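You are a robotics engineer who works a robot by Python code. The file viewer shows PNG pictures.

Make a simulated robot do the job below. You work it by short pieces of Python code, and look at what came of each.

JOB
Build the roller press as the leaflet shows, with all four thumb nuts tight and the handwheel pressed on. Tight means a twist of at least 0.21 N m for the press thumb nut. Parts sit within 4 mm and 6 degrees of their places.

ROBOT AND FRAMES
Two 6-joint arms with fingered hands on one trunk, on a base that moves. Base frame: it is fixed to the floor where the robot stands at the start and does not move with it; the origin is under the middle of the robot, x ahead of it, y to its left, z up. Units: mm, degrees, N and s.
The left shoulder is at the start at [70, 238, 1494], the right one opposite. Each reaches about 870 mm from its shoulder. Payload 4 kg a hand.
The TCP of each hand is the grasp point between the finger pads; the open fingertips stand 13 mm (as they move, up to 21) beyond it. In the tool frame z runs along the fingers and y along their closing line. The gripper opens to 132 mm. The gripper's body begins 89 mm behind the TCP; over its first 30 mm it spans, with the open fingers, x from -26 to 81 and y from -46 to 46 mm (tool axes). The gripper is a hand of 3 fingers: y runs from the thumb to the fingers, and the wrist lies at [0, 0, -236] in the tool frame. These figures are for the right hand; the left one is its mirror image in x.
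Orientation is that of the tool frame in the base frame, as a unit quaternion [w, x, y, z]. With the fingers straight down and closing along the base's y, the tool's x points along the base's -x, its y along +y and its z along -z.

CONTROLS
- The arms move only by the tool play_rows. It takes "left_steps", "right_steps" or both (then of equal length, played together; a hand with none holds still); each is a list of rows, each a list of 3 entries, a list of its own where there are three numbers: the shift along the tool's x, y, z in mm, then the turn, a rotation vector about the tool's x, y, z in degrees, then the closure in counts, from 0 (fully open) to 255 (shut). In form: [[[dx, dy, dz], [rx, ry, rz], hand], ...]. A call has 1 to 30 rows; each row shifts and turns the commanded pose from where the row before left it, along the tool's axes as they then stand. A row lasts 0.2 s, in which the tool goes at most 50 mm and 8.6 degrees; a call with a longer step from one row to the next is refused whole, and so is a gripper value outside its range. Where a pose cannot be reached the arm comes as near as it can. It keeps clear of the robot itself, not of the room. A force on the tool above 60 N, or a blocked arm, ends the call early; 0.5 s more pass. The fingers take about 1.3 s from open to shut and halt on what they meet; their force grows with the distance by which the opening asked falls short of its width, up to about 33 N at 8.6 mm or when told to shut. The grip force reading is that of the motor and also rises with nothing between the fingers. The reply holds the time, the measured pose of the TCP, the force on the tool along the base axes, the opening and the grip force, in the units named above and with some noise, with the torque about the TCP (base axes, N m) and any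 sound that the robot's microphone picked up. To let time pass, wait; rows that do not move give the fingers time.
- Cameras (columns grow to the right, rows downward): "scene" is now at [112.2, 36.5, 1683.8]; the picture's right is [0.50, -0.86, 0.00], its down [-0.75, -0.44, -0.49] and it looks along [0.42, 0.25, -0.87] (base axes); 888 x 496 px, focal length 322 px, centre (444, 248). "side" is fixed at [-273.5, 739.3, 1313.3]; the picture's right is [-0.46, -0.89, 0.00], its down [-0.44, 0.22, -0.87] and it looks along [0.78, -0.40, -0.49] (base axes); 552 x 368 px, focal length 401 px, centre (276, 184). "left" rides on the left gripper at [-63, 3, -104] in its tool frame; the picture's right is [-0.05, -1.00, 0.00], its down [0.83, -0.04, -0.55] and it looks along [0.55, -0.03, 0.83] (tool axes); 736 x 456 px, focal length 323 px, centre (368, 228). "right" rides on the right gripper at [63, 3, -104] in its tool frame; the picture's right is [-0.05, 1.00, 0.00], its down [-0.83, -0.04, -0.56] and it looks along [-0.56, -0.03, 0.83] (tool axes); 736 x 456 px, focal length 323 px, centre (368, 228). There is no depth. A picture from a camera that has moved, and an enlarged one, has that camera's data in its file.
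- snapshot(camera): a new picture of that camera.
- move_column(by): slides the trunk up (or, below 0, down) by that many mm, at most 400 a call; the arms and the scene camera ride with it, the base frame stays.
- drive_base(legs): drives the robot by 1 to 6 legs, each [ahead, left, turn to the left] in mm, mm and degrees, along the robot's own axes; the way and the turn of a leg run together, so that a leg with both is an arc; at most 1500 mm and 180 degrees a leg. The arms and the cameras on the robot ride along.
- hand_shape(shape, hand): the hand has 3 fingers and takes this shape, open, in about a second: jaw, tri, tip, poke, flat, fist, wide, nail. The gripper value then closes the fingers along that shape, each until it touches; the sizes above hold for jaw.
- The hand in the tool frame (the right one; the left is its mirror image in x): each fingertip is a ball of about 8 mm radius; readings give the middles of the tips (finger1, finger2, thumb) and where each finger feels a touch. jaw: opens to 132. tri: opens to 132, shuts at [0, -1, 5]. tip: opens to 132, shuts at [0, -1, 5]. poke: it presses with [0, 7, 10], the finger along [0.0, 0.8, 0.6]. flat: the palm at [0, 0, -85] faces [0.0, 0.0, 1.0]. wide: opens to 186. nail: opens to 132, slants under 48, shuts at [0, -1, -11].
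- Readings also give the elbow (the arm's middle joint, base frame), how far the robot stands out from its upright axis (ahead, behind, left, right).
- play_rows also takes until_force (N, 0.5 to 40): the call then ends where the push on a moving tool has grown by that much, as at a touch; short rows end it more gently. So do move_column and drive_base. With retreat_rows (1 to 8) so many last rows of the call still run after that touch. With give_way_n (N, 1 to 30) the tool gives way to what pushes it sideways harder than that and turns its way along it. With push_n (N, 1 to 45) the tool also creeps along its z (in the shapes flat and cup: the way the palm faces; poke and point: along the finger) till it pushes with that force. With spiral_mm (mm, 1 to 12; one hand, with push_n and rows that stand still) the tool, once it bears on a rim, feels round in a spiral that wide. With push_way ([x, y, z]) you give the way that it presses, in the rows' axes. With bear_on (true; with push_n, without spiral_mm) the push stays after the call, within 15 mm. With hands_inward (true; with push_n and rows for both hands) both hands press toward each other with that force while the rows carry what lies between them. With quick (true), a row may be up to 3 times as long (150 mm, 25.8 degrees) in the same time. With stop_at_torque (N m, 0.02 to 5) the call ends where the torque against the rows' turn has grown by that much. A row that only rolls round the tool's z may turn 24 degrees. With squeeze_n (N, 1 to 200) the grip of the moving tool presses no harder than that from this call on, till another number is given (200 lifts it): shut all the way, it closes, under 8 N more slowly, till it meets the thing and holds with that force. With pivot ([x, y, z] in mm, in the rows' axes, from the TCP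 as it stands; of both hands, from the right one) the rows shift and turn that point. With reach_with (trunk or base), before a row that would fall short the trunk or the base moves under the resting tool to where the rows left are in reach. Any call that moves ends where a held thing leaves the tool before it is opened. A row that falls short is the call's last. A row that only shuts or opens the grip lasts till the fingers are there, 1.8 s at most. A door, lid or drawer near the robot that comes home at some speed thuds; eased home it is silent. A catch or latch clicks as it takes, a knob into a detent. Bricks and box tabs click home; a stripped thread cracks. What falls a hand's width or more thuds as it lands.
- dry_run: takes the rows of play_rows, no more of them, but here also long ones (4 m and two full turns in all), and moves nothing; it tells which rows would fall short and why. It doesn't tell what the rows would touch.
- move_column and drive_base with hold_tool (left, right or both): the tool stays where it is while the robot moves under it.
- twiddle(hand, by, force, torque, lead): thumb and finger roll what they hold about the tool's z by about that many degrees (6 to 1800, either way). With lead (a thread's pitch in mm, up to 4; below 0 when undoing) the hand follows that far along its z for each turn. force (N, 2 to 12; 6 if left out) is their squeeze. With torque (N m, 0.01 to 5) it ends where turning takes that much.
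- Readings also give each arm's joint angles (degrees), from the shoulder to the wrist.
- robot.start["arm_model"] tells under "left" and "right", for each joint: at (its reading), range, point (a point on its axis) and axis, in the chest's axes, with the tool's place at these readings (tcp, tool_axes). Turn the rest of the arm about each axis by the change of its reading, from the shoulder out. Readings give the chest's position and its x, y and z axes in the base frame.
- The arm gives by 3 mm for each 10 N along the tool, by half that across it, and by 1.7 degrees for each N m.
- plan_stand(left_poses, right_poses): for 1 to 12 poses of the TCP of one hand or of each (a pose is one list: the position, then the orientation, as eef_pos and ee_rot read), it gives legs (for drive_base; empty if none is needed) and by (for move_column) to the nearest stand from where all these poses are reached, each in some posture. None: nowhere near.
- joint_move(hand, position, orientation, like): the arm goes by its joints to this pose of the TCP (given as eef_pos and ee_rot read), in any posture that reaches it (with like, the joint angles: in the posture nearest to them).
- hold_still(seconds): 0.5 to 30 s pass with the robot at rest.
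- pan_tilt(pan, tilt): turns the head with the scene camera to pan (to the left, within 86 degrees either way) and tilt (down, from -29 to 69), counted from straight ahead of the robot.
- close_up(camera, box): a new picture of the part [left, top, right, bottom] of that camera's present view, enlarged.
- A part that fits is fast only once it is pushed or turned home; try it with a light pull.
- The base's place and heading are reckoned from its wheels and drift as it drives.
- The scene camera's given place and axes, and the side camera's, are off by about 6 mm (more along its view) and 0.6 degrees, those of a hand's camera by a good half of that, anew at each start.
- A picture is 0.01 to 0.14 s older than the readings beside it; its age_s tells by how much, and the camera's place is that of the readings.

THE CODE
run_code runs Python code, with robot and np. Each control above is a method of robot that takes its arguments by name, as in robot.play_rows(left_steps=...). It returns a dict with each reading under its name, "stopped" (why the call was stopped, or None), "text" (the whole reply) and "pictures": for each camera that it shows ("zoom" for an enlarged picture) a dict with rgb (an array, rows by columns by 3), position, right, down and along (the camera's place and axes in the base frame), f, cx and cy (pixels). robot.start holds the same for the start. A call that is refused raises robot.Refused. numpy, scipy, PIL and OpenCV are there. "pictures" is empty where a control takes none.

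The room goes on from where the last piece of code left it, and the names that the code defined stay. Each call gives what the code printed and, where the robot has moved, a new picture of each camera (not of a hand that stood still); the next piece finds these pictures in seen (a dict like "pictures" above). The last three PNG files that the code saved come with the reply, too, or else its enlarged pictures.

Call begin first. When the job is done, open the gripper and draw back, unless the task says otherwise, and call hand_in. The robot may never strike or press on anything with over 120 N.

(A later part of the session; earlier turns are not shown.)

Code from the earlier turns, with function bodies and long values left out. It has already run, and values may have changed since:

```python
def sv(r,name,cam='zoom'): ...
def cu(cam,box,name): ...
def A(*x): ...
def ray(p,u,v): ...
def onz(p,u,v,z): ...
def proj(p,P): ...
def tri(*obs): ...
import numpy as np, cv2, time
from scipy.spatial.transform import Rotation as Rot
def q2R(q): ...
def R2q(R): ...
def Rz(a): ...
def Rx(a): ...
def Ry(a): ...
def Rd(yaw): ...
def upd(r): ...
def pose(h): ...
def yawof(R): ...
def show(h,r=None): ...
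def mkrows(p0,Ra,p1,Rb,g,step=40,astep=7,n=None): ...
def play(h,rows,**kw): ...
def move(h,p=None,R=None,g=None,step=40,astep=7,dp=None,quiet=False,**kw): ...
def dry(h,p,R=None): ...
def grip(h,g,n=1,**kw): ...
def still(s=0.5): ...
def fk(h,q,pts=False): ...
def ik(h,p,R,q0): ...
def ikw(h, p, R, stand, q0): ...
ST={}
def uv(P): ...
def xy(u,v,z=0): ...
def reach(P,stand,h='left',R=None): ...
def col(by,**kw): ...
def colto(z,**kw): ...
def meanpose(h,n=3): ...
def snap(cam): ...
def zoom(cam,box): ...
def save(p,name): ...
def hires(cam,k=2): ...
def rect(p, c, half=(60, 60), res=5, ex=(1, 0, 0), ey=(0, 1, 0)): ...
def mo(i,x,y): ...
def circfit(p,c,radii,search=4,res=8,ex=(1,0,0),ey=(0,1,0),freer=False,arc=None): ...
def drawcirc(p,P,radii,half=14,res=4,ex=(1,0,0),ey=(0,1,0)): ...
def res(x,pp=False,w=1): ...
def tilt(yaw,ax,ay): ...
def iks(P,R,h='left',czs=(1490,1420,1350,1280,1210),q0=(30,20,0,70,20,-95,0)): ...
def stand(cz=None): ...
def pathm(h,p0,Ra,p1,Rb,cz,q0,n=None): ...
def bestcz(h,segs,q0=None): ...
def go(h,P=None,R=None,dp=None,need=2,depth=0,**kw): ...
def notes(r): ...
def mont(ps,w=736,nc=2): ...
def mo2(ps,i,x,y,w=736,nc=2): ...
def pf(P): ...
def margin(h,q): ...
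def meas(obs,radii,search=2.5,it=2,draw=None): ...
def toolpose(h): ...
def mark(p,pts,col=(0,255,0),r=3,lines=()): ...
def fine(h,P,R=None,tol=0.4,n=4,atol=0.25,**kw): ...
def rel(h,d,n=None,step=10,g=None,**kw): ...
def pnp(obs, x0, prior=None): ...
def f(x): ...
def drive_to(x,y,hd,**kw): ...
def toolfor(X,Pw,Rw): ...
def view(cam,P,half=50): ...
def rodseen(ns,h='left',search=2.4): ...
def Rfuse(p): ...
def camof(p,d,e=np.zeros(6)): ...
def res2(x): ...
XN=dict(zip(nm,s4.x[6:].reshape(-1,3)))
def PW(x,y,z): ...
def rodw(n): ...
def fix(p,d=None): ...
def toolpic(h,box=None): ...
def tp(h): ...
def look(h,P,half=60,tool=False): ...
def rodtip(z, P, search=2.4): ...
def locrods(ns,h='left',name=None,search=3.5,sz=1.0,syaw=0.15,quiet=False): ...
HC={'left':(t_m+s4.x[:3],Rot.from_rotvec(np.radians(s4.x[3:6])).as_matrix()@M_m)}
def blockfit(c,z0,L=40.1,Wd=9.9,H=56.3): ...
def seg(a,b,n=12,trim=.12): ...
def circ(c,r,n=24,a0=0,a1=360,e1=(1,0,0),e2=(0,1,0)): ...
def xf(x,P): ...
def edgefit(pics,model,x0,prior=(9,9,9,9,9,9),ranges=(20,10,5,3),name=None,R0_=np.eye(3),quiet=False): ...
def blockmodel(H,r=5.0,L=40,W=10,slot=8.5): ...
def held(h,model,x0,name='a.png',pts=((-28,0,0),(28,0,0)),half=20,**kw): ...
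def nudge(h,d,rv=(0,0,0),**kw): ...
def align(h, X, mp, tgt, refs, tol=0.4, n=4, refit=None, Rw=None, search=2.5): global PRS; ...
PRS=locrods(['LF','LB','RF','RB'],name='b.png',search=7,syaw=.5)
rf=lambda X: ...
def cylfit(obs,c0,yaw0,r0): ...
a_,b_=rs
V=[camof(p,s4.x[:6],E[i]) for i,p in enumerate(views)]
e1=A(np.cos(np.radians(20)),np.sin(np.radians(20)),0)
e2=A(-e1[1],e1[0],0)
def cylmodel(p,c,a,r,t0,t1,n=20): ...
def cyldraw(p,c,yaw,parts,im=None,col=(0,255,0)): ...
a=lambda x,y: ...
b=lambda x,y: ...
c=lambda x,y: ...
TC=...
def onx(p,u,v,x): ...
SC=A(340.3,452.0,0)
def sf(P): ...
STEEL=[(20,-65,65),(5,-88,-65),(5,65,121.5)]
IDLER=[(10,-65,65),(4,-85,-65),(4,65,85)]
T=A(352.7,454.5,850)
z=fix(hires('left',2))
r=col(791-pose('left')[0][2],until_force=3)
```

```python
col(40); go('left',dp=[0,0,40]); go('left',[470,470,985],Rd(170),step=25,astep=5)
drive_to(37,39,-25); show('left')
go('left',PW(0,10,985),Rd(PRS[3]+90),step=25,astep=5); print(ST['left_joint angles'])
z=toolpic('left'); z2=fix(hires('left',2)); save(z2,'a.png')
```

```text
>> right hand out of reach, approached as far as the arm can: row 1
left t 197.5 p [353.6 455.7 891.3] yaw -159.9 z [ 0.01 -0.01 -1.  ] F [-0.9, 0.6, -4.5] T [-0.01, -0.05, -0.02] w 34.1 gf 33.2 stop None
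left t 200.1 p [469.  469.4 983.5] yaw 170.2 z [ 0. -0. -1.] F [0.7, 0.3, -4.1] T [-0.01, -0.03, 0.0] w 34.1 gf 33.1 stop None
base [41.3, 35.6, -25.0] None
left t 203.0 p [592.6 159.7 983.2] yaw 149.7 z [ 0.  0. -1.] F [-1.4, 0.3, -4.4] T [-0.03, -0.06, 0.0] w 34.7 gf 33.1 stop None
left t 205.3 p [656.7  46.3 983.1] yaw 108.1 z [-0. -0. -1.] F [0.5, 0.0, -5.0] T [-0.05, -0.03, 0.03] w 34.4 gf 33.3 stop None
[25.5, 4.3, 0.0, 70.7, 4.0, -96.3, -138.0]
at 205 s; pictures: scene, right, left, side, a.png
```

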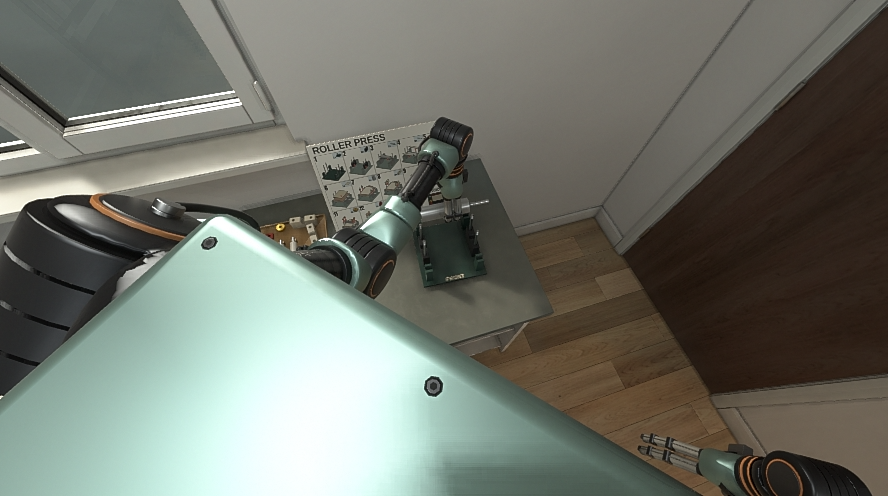

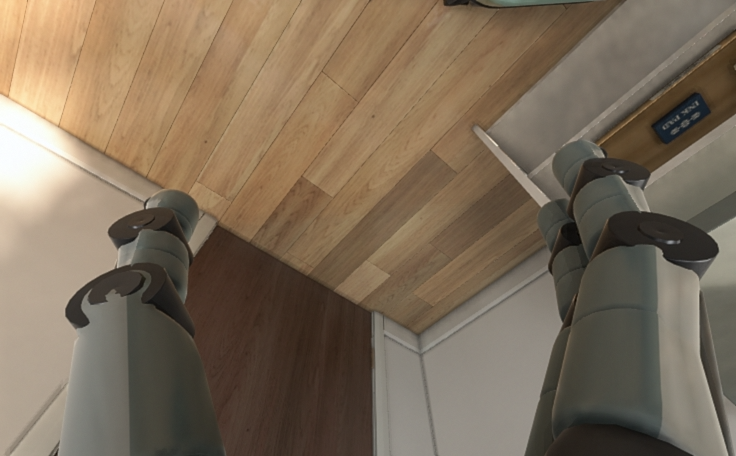

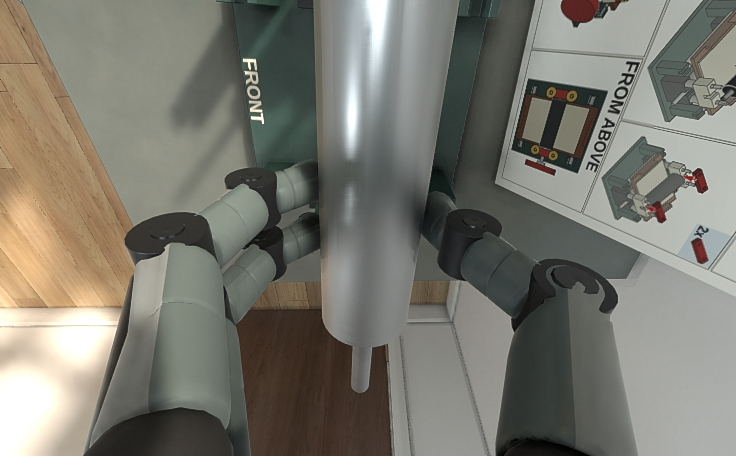

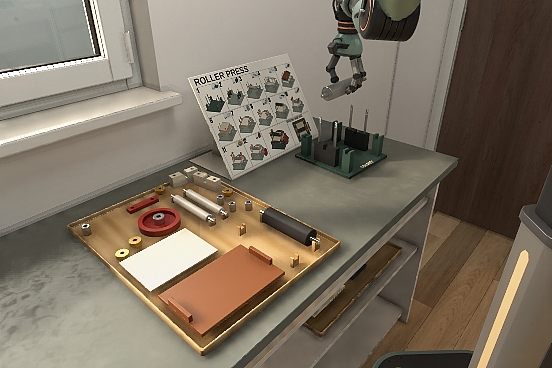

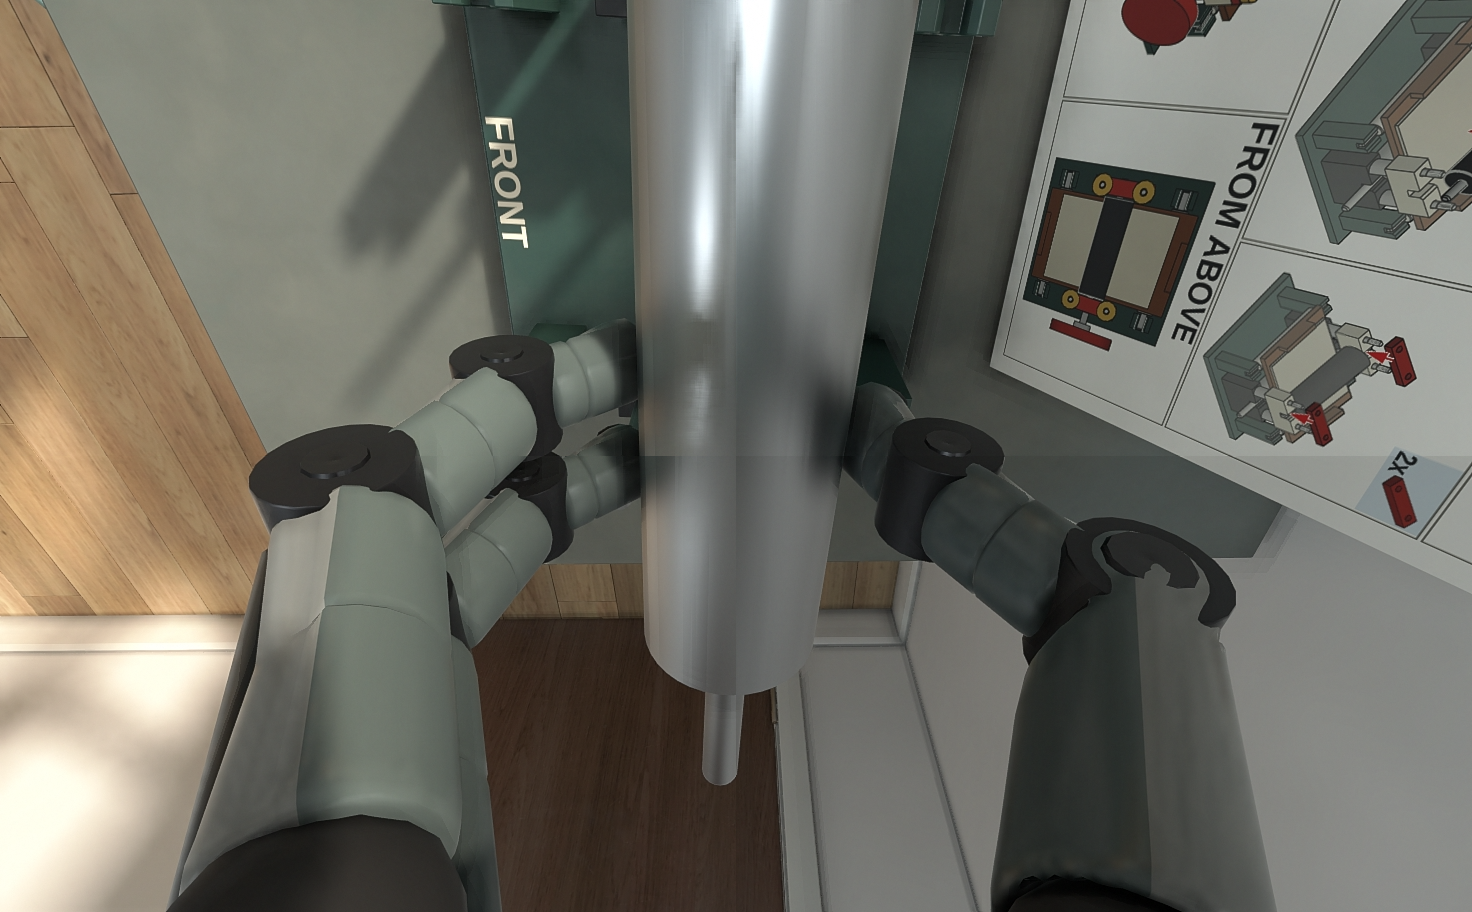

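```python
lib16=r'''
def rollmodel(X,parts,campos,ch=1.0):
    R=Rot.from_rotvec(np.radians(X[3:6])).as_matrix(); o=R.T@(campos-np.array(X[:3])); m=[]
    o2=np.array([0,o[1],o[2]]); D=np.linalg.norm(o2); u=o2/D; w=np.cross([1,0,0],u)
    for r,t0,t1,endarc in parts:
        ca=r/D; sa=np.sqrt(1-ca*ca)
        for s in(-1,1):
            v=r*(ca*u+s*sa*w); m.append(seg(v+[t0,0,0],v+[t1,0,0],20,0.02))
        if endarc is not None: m.append(circ((endarc,0,0),r,14,-55,55,u,w))
    return m
def heldroll(h,X,parts,boxes=([184,0,552,228],[184,228,552,456]),name='a.png',prior=(9,9,4,0.01,2,2)):
    pics=[toolpic(h,b) for b in boxes]; X=np.array(X,float)
    for rg in((12,6),(4,3)): X=edgefit(pics,rollmodel(X,parts,HC[h][0]),X,prior=prior,ranges=rg,name=name if rg[0]==4 else None,quiet=rg[0]!=4)
    return X
'''
open('lib.py','a').write(lib16); exec(lib16)
STP=[(20,-60,-5,None),(20,35,62,64),(5,92,118,120.5)]
XR=heldroll('left',[-12,-0.5,2,0,0,0],STP)
go('left',PW(-60,-85,985),Rd(PRS[3]+90),step=25,astep=5)
```

```text
fit [-12.23  -0.2    0.83   0.     2.29   0.28] med res 0.01 144
left t 206.8 p [546.5  76.  986.2] yaw 108.2 z [-0.  0. -1.] F [-0.2, -0.5, -5.0] T [-0.05, -0.04, -0.01] w 34.4 gf 33.6 stop None
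at 207 s; pictures: scene, left, side, a.png
```

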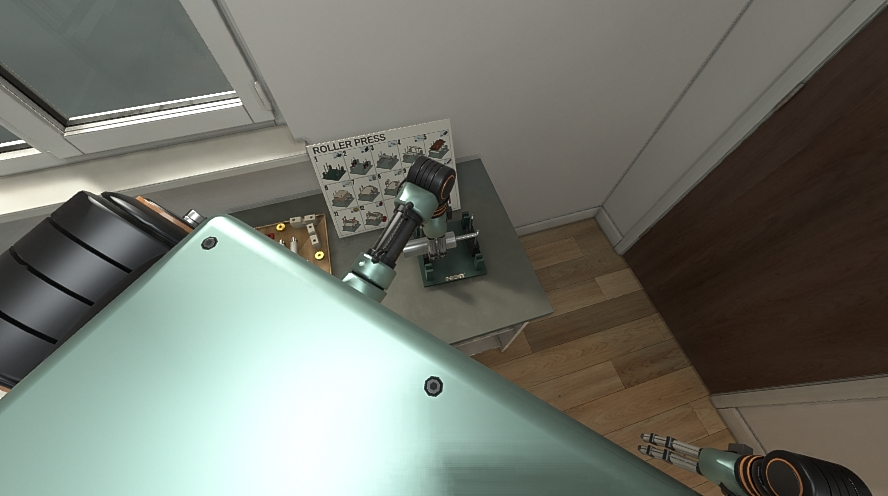

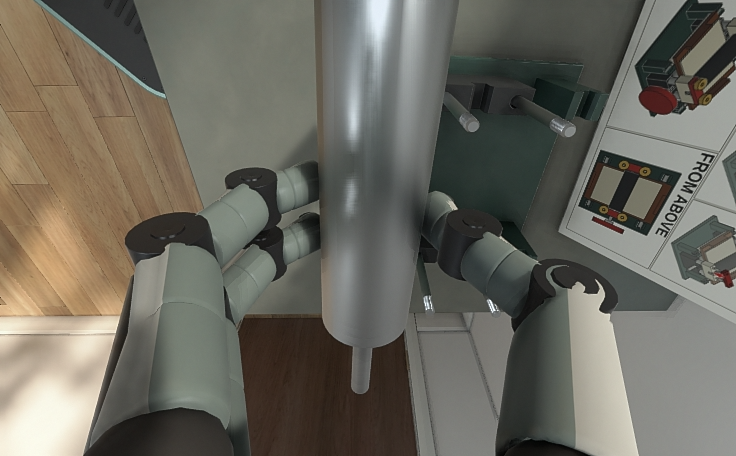

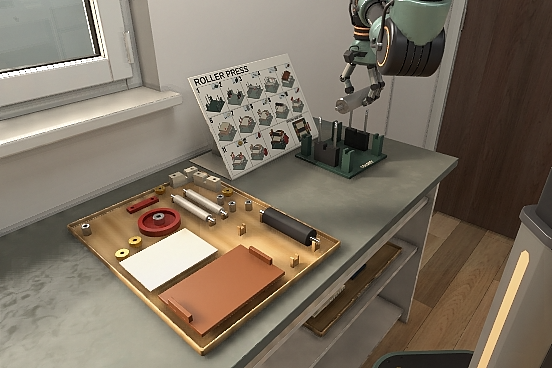

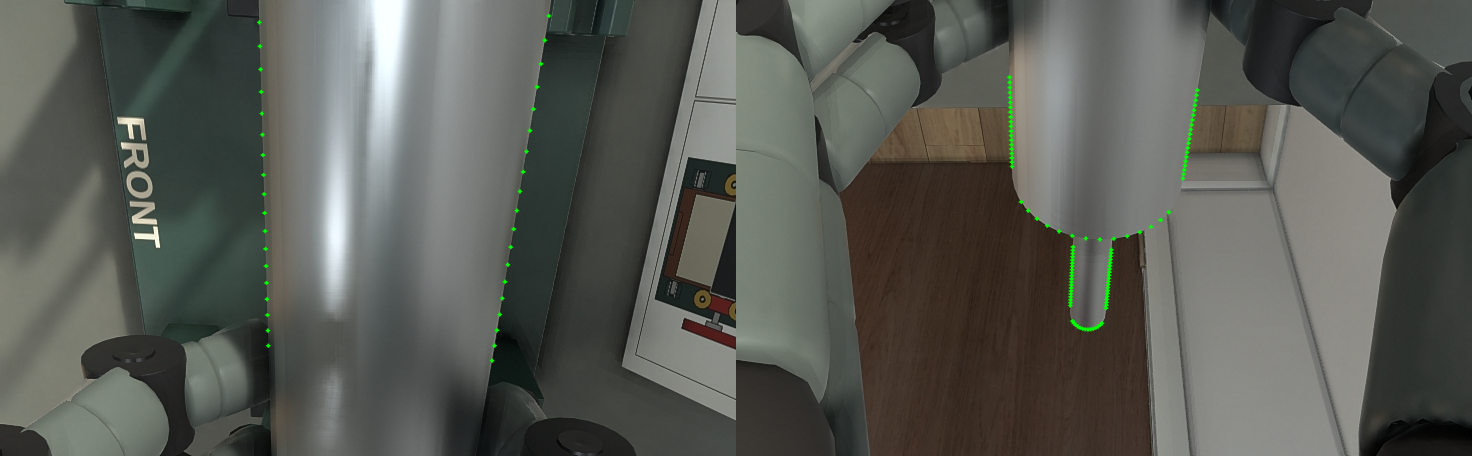

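```python
PRS=locrods(['LF','LB'],name='b.png',search=7,syaw=.3)
XR=heldroll('left',XR,STP,name=None)
Rw=Rd(PRS[3]+90)
PT,RT=toolfor(XR,PW(0,0,950),Rw); go('left',PT,RT,step=25); fine('left',PT,RT,tol=.7,n=2)
r=col(-88,until_force=3); show('left')
XR=heldroll('left',XR,STP,name=None)
t,R=pose('left'); print('centre off',Rz(90-PRS[3])@(t+R@XR[:3]-PW(0,0,820)))
save(view('side',PW(0,0,850),75),'a.png'); save(view('scene',PW(0,0,850),75),'c.png')
```

```text
press [647.06  44.29 908.66  18.12] shift [0.7  0.9  0.41 0.04] res [ 0.1 -0.  -0.1 -0.   0.4  0.1]
fit [-12.17  -0.28   1.01   0.     2.74   0.28] med res 0.02 145
left t 208.3 p [649.3  29.9 949. ] yaw 108.2 z [-0.01  0.04 -1.  ] F [-0.5, 0.9, -5.5] T [-0.03, -0.05, 0.02] w 34.4 gf 33.2 stop None
left fine 2 at [650.9  33.1 949.6] err [ 0.26  0.48 -0.29] aerr 0.39 F [0.0, 0.2, -4.8]
left t 215.7 p [650.6  32.4 861.4] yaw 108.5 z [-0.02  0.04 -1.  ] F [0.8, 0.3, -5.0] T [-0.01, 0.02, 0.0] w 34.4 gf 32.9 stop None
fit [-12.02  -0.43   1.17   0.     3.37   0.28] med res 0.06 145
centre off [ 0.33  0.02 41.34]
at 216 s; pictures: scene, right, left, side, b.png, a.png, c.png
```

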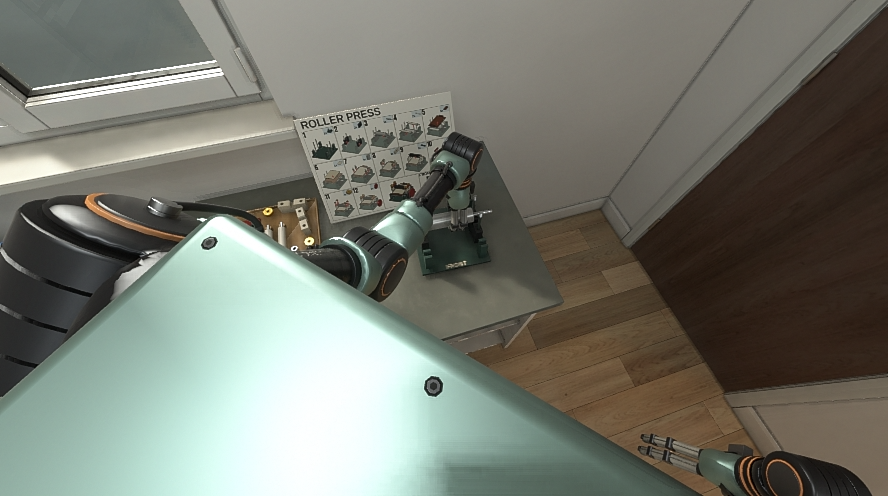

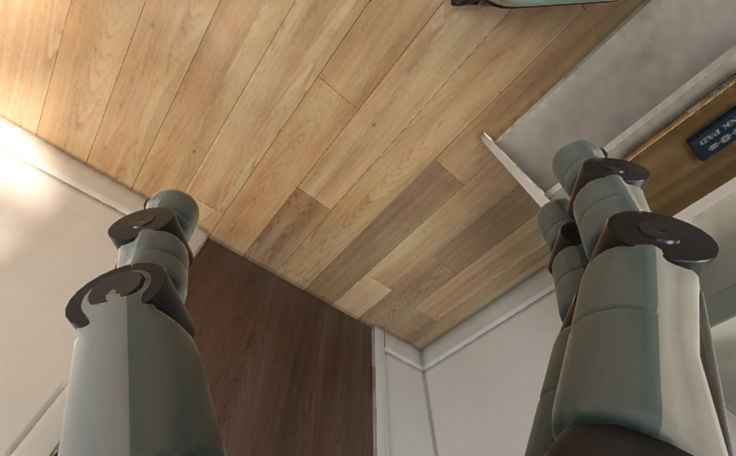

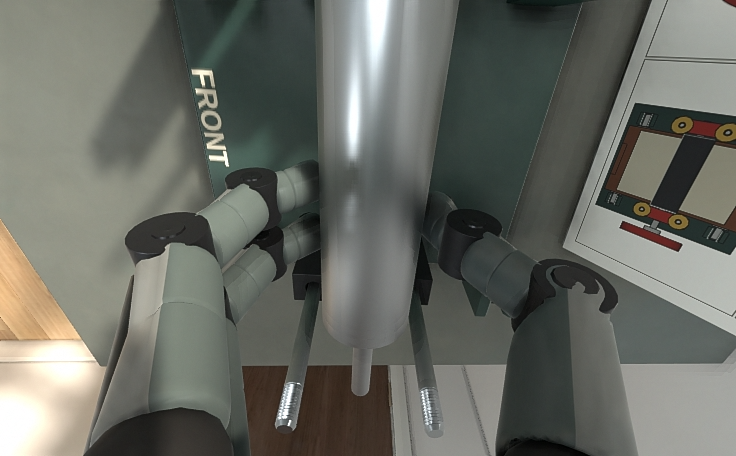

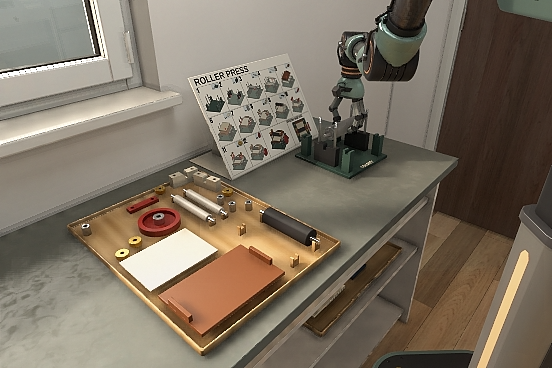

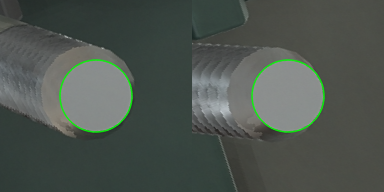

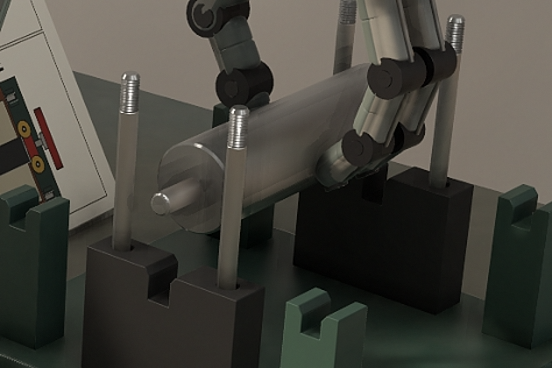

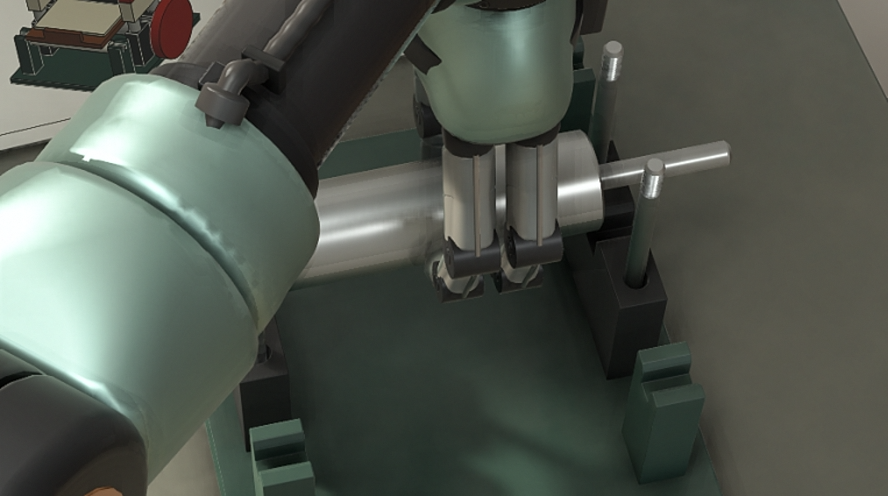

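```python
r=col(-30,until_force=3); show('left')
if not r['stopped']: r=rel('left',[0,0,-18],step=1.5,until_force=4)
still(0.5); print(ST['left_mean force'])
XR=heldroll('left',XR,STP,name=None)
t,R=pose('left'); print('centre off',Rz(90-PRS[3])@(t+R@XR[:3]-PW(0,0,820)),[ (t+R@xf(XR,A(s_,0,0)))[2] for s_ in(-77,77)])
save(view('side',PW(0,0,830),75),'a.png'); save(view('scene',PW(0,0,830),75),'c.png')
```

```text
left t 218.4 p [651.8  31.8 831.6] yaw 108.5 z [-0.02  0.04 -1.  ] F [-0.4, 0.2, -4.6] T [-0.01, -0.03, -0.01] w 34.4 gf 33.0 stop None
  >> stopped in row 10 (left hand): the force on the tool changed by as much as was asked; the commanded pose now lies on the row's line, as far along as the tool got
left t 220.8 p [650.1  32.5 822.3] yaw 108.5 z [-0.02  0.04 -1.  ] F [0.2, 0.0, -3.4] T [-0.02, -0.03, 0.0] w 34.6 gf 32.8 stop stopped in row 10 (left hand): the force on the tool changed by as much as was asked; the commanded pose now lies on the row's line, as far along as the tool got
[0.1, 0.1, -2.86]
fit [-6.94 -1.    4.93 -0.    3.5   0.31] med res 0.82 148
centre off [ 4.94  0.06 -1.76] [np.float64(816.7029799973539), np.float64(818.7088169624346)]
at 221 s; pictures: scene, right, left, side, a.png, c.png
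```

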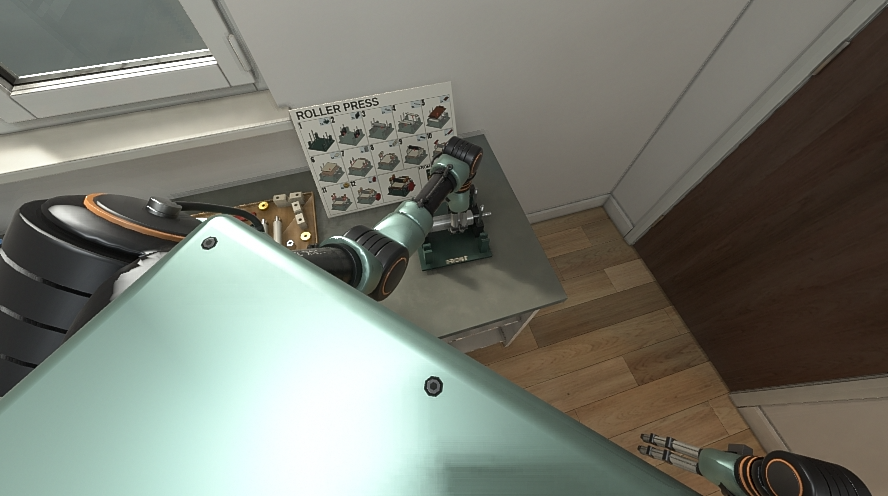

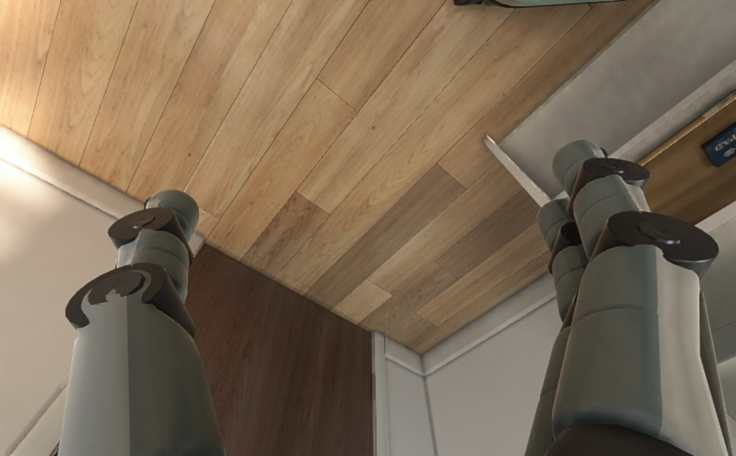

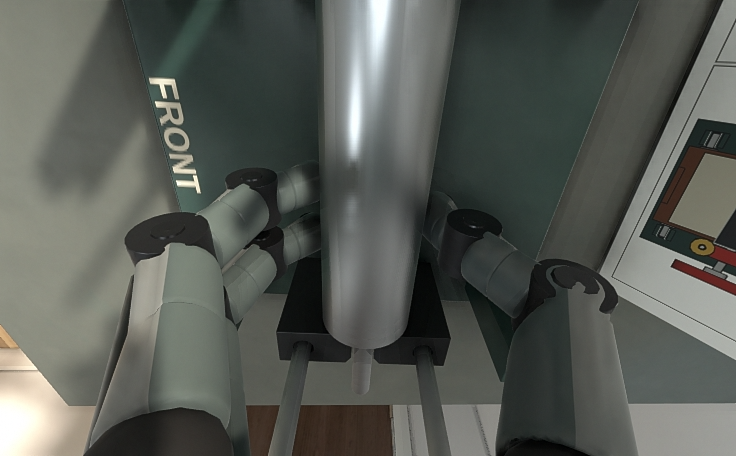

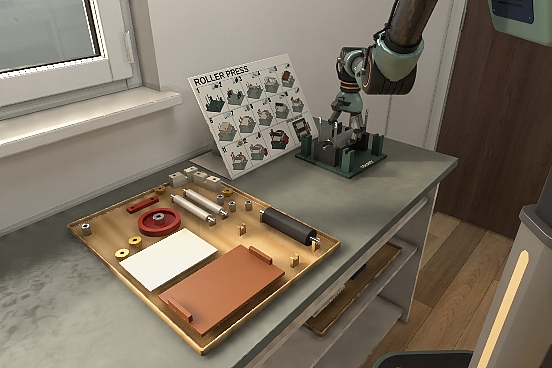

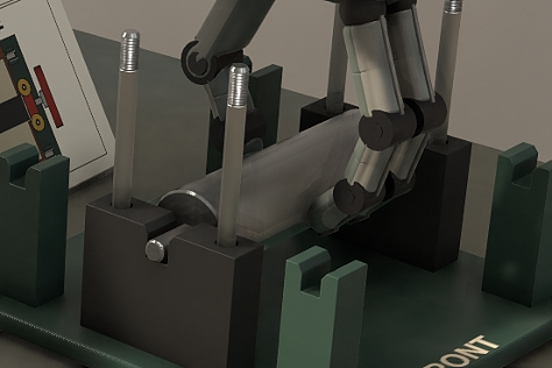

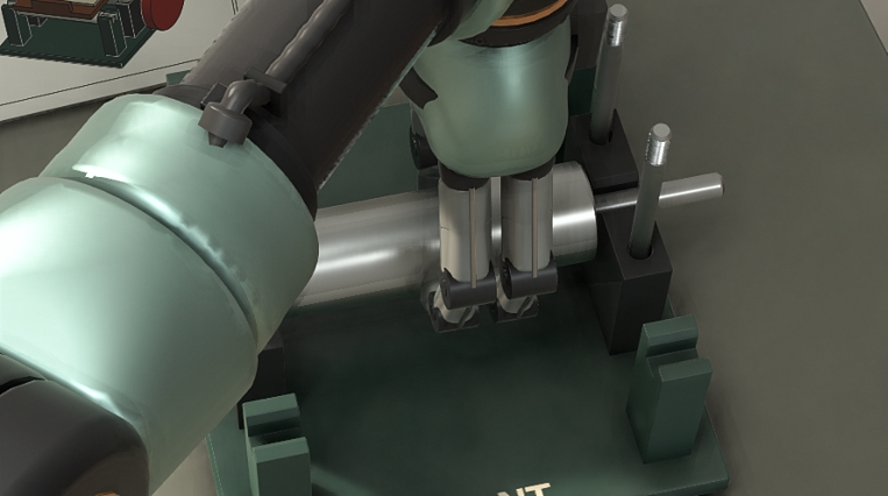

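```python
grip('left',145); col(110); go('left',dp=[0,0,45]); 
go('left',PW(0,15,985),Rd(PRS[3]+180)); 
PRS=locrods(['LF','LB','RF','RB'],search=3)
z=fix(hires('left',2)); save(cyldraw(z,PW(0,0,820),PRS[3]-90,STEEL),'a.png')
```

```text
left t 222.5 p [651.1  33.7 822.3] yaw 108.5 z [-0.02  0.05 -1.  ] F [0.8, 0.2, 0.1] T [0.01, 0.01, 0.02] w 56.0 gf 0.0 stop None
left t 225.3 p [648.5  33.3 977. ] yaw 108.4 z [-0.02  0.05 -1.  ] F [-0.4, -0.1, 0.1] T [-0.03, -0.01, -0.01] w 56.5 gf 0.1 stop None
left t 228.4 p [664.3  46.5 984.6] yaw -161.8 z [-0. -0. -1.] F [-0.8, 0.1, -0.3] T [-0.03, -0.03, -0.02] w 56.5 gf 0.1 stop None
press [646.67  41.93 909.47  18.15] shift [-0.38 -2.35  0.81  0.02] res [ 0.2  0.2 -0.2 -0.2 -0.2  0.2  0.2 -0.4  0.8  0.2]
at 228 s; pictures: scene, right, left, side, a.png
```

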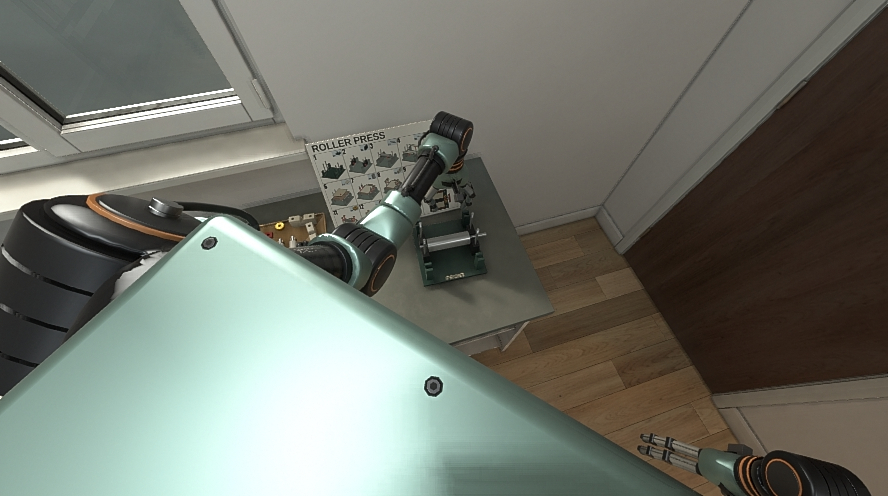

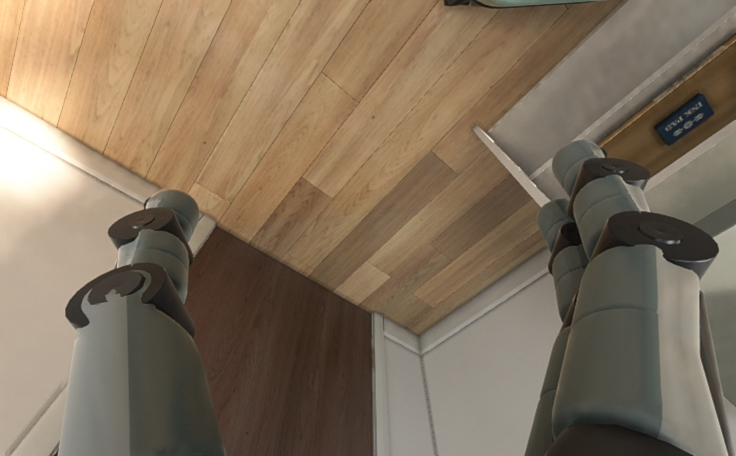

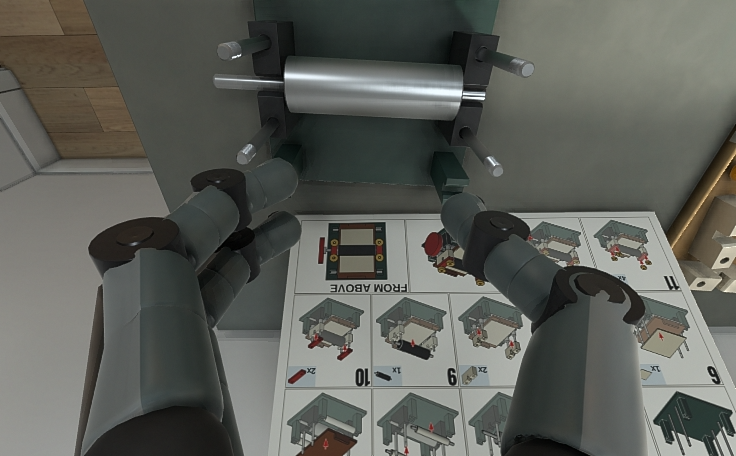

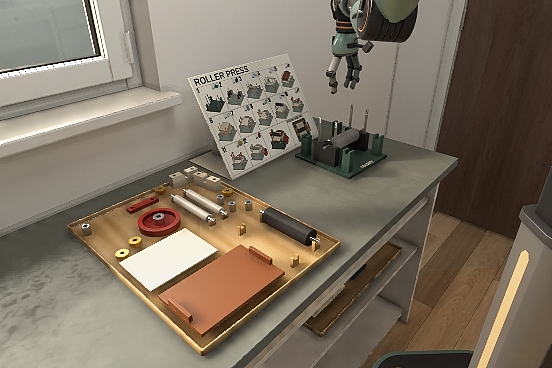

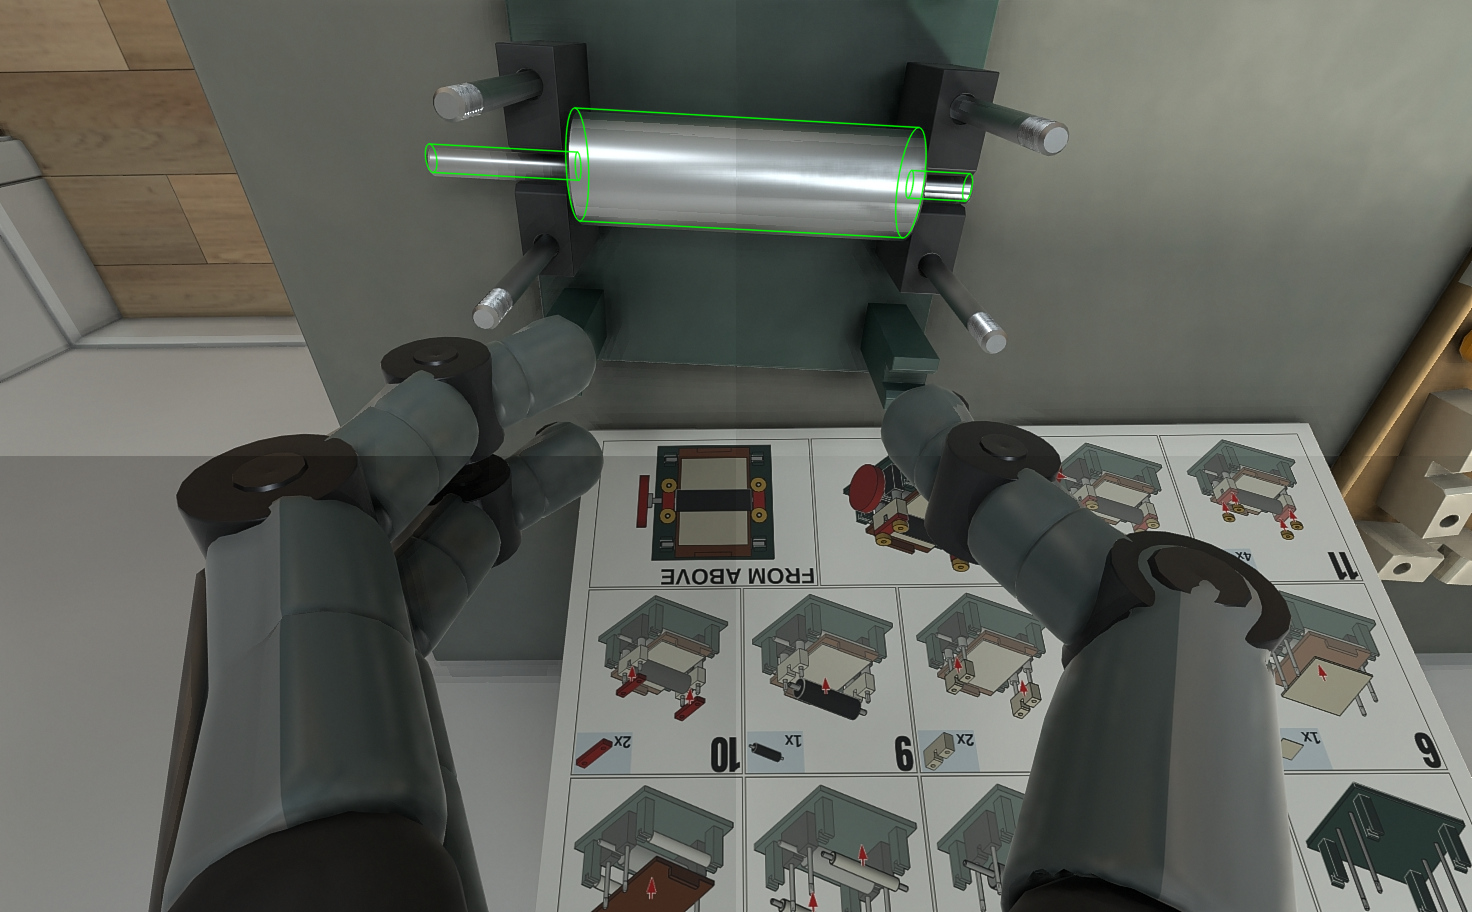

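```python
go('left',[620,300,975],Rd(200)); 
I1=A(550.5,553.1,780.3); I2=A(564.0,517.7,780.3)
T=I2+12*e1+A(0,0,70)
go('left',[590,470,900],Rd(200)); go('left',T,Rd(200)@Rx(8)); grip('left',207); print(ST['left_joint angles'],ST['chest position'])
z=fix(hires('left',2))
off=np.mean([circfit(z,XN[n],[4.5,8.5],search=6)[0]-XN[n] for n in('sp1','sp2')],0); print(off,[circfit(z,XN[n],[4.5,8.5],search=6)[0]-XN[n] for n in('sp1','sp2')],ST['left_fingertips'])
im=cyldraw(z,I1+off,20.0,IDLER); im=cyldraw(z,I2+off,20.08,IDLER,im); save(im,'a.png')
```

```text
left t 230.4 p [621.6 302.6 978.7] yaw -159.9 z [ 0.  0. -1.] F [0.2, -1.5, -1.0] T [-0.02, 0.01, -0.01] w 56.4 gf 0.1 stop None
left t 232.5 p [592.1 468.3 893.7] yaw -160.0 z [ 0.  0. -1.] F [0.3, -0.2, -0.3] T [0.01, -0.03, -0.03] w 56.4 gf 0.1 stop None
left t 233.4 p [574.3 522.7 850.9] yaw -160.2 z [-0.05  0.12 -0.99] F [-0.2, 0.7, 0.0] T [-0.03, 0.0, -0.03] w 56.4 gf 0.1 stop None
left t 234.8 p [574.2 522.5 851.2] yaw -160.3 z [-0.05  0.13 -0.99] F [-0.9, -0.4, 0.6] T [0.03, 0.03, -0.03] w 23.0 gf 0.1 stop None
[0.0, 45.6, 0.0, 43.9, 47.1, -61.3, -77.4] [42.5, 37.3, 1483.7]
[ 2.42 -1.04  0.  ] [array([ 0.83, -3.9 ,  0.  ]), array([4.01, 1.81, 0.  ])] [[-12.4, 20.2, 5.8], [11.5, 20.0, 5.2], [0.2, -22.3, 3.6]]
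at 235 s; pictures: scene, left, side, a.png
```

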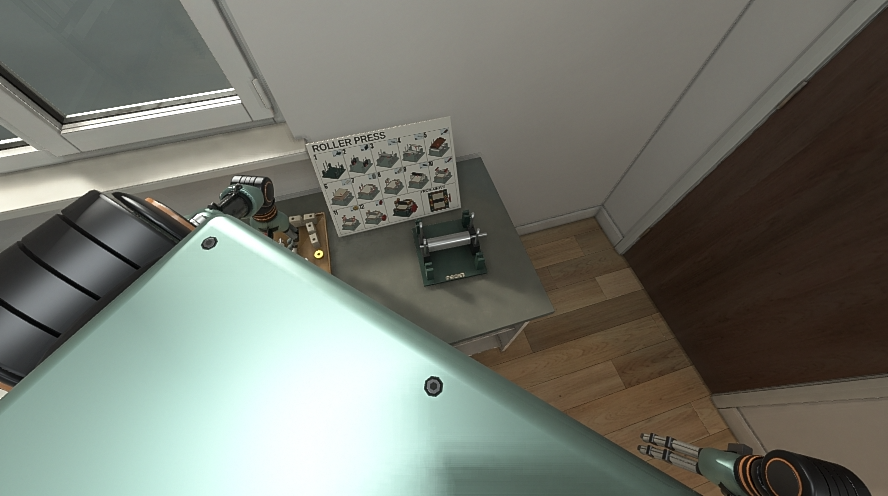

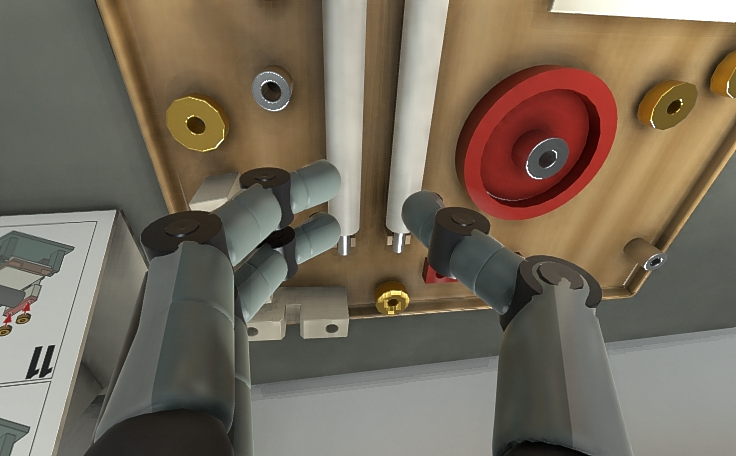

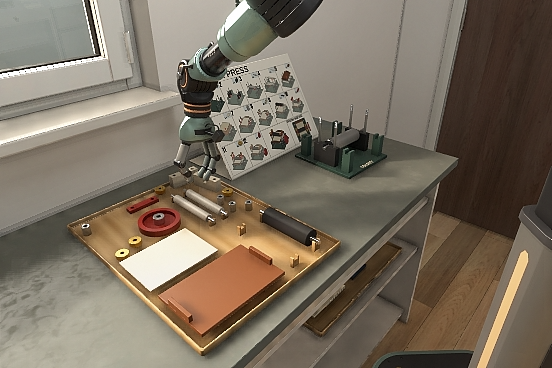

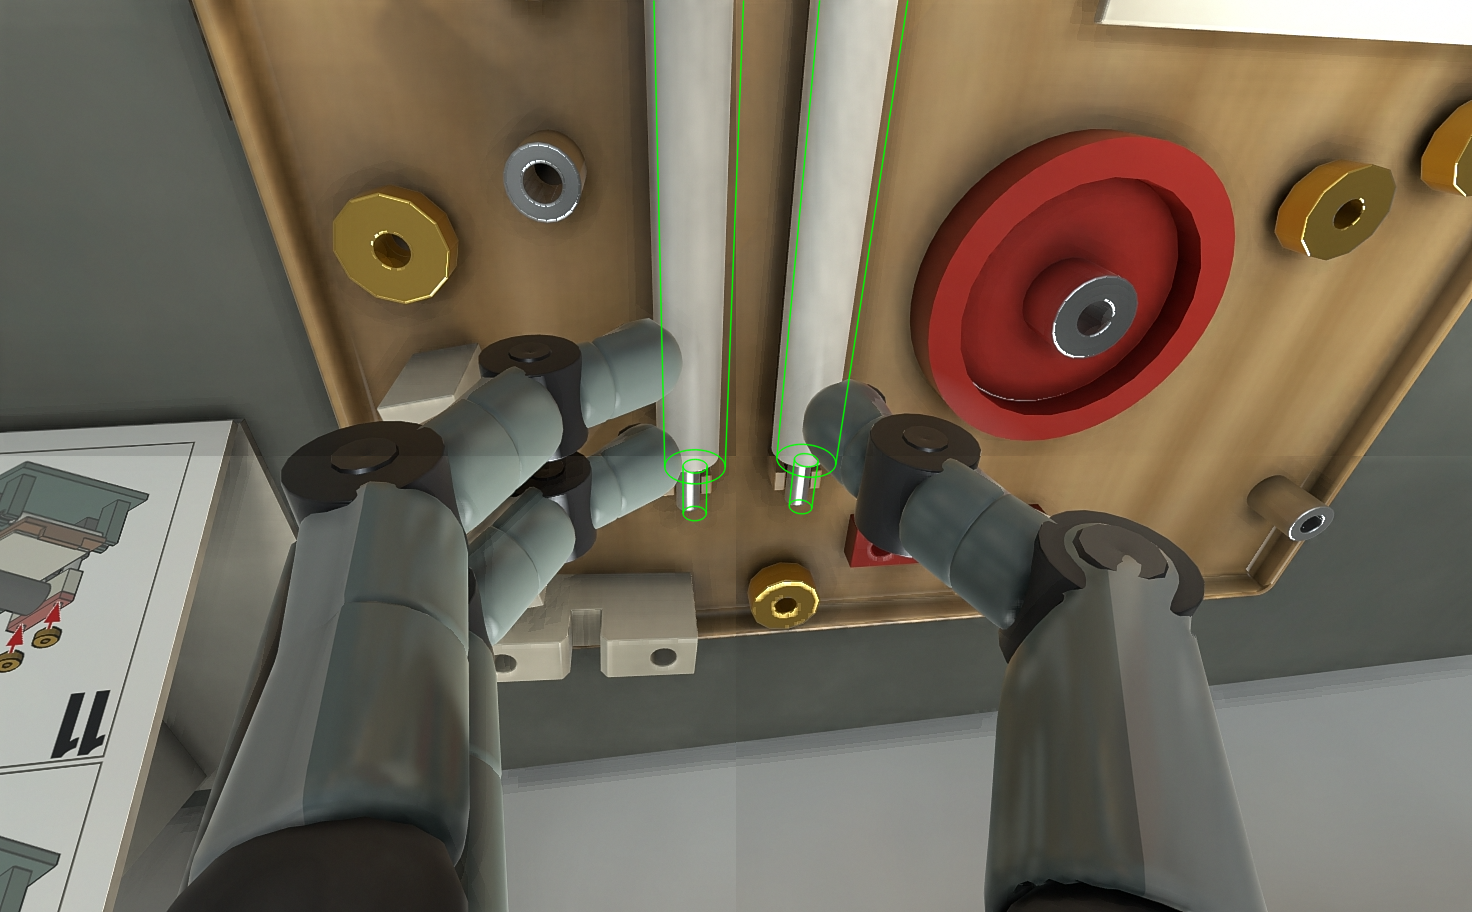

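```python
offs=[circfit(z,XN['sp1'],[4.5,8.5],search=6)[0]-XN['sp1'],circfit(z,XN['nut4'],[4.2],search=6)[0]-XN['nut4'],circfit(z,XN['hub'],[5.3,12.6],search=6)[0]-XN['hub']]; print(offs); off=np.mean(offs,0)
grip('left',212,n=3); ft=np.array(ST['left_fingertips']); gc=(ft[:2].mean(0)+ft[2])/2; print(ft,gc)
Rg=Rd(200)@Rx(8); T=I2+off+12*e1-0.7*e2+A(0,0,0.5)-Rg@A(0,gc[1],gc[2])
fine('left',T+A(0,0,25),Rg,tol=.5,n=3)
r=col(-25,until_force=2.5); show('left'); print(T)
z=toolpic('left',[230,100,510,273]); save(z,'a.png')
```

```text
[array([ 0.83, -3.9 ,  0.  ]), array([ 0.97, -3.68,  0.  ]), array([ 1.22, -4.51,  0.  ])]
left t 235.6 p [574.3 522.5 851.2] yaw -160.3 z [-0.05  0.13 -0.99] F [-0.5, -0.8, 0.3] T [0.0, 0.01, -0.02] w 22.1 gf 0.1 stop None
[[-12.   18.8   4.7]
 [ 12.6  18.6   5. ]
 [  0.2 -22.3   3.6]] [ 0.25 -1.8   4.22]
left fine 3 at [578.2 514.2 807. ] err [ 0.87 -0.69 -2.73] aerr 0.35 F [-0.1, 0.0, -0.3]
left t 240.2 p [576.4 515.3 783.2] yaw -159.7 z [-0.04  0.13 -0.99] F [-1.1, 1.1, 0.4] T [0.04, 0.03, 0.03] w 23.3 gf 0.1 stop None
[577.33 514.89 784.73]
at 240 s; pictures: scene, right, left, side, a.png
```

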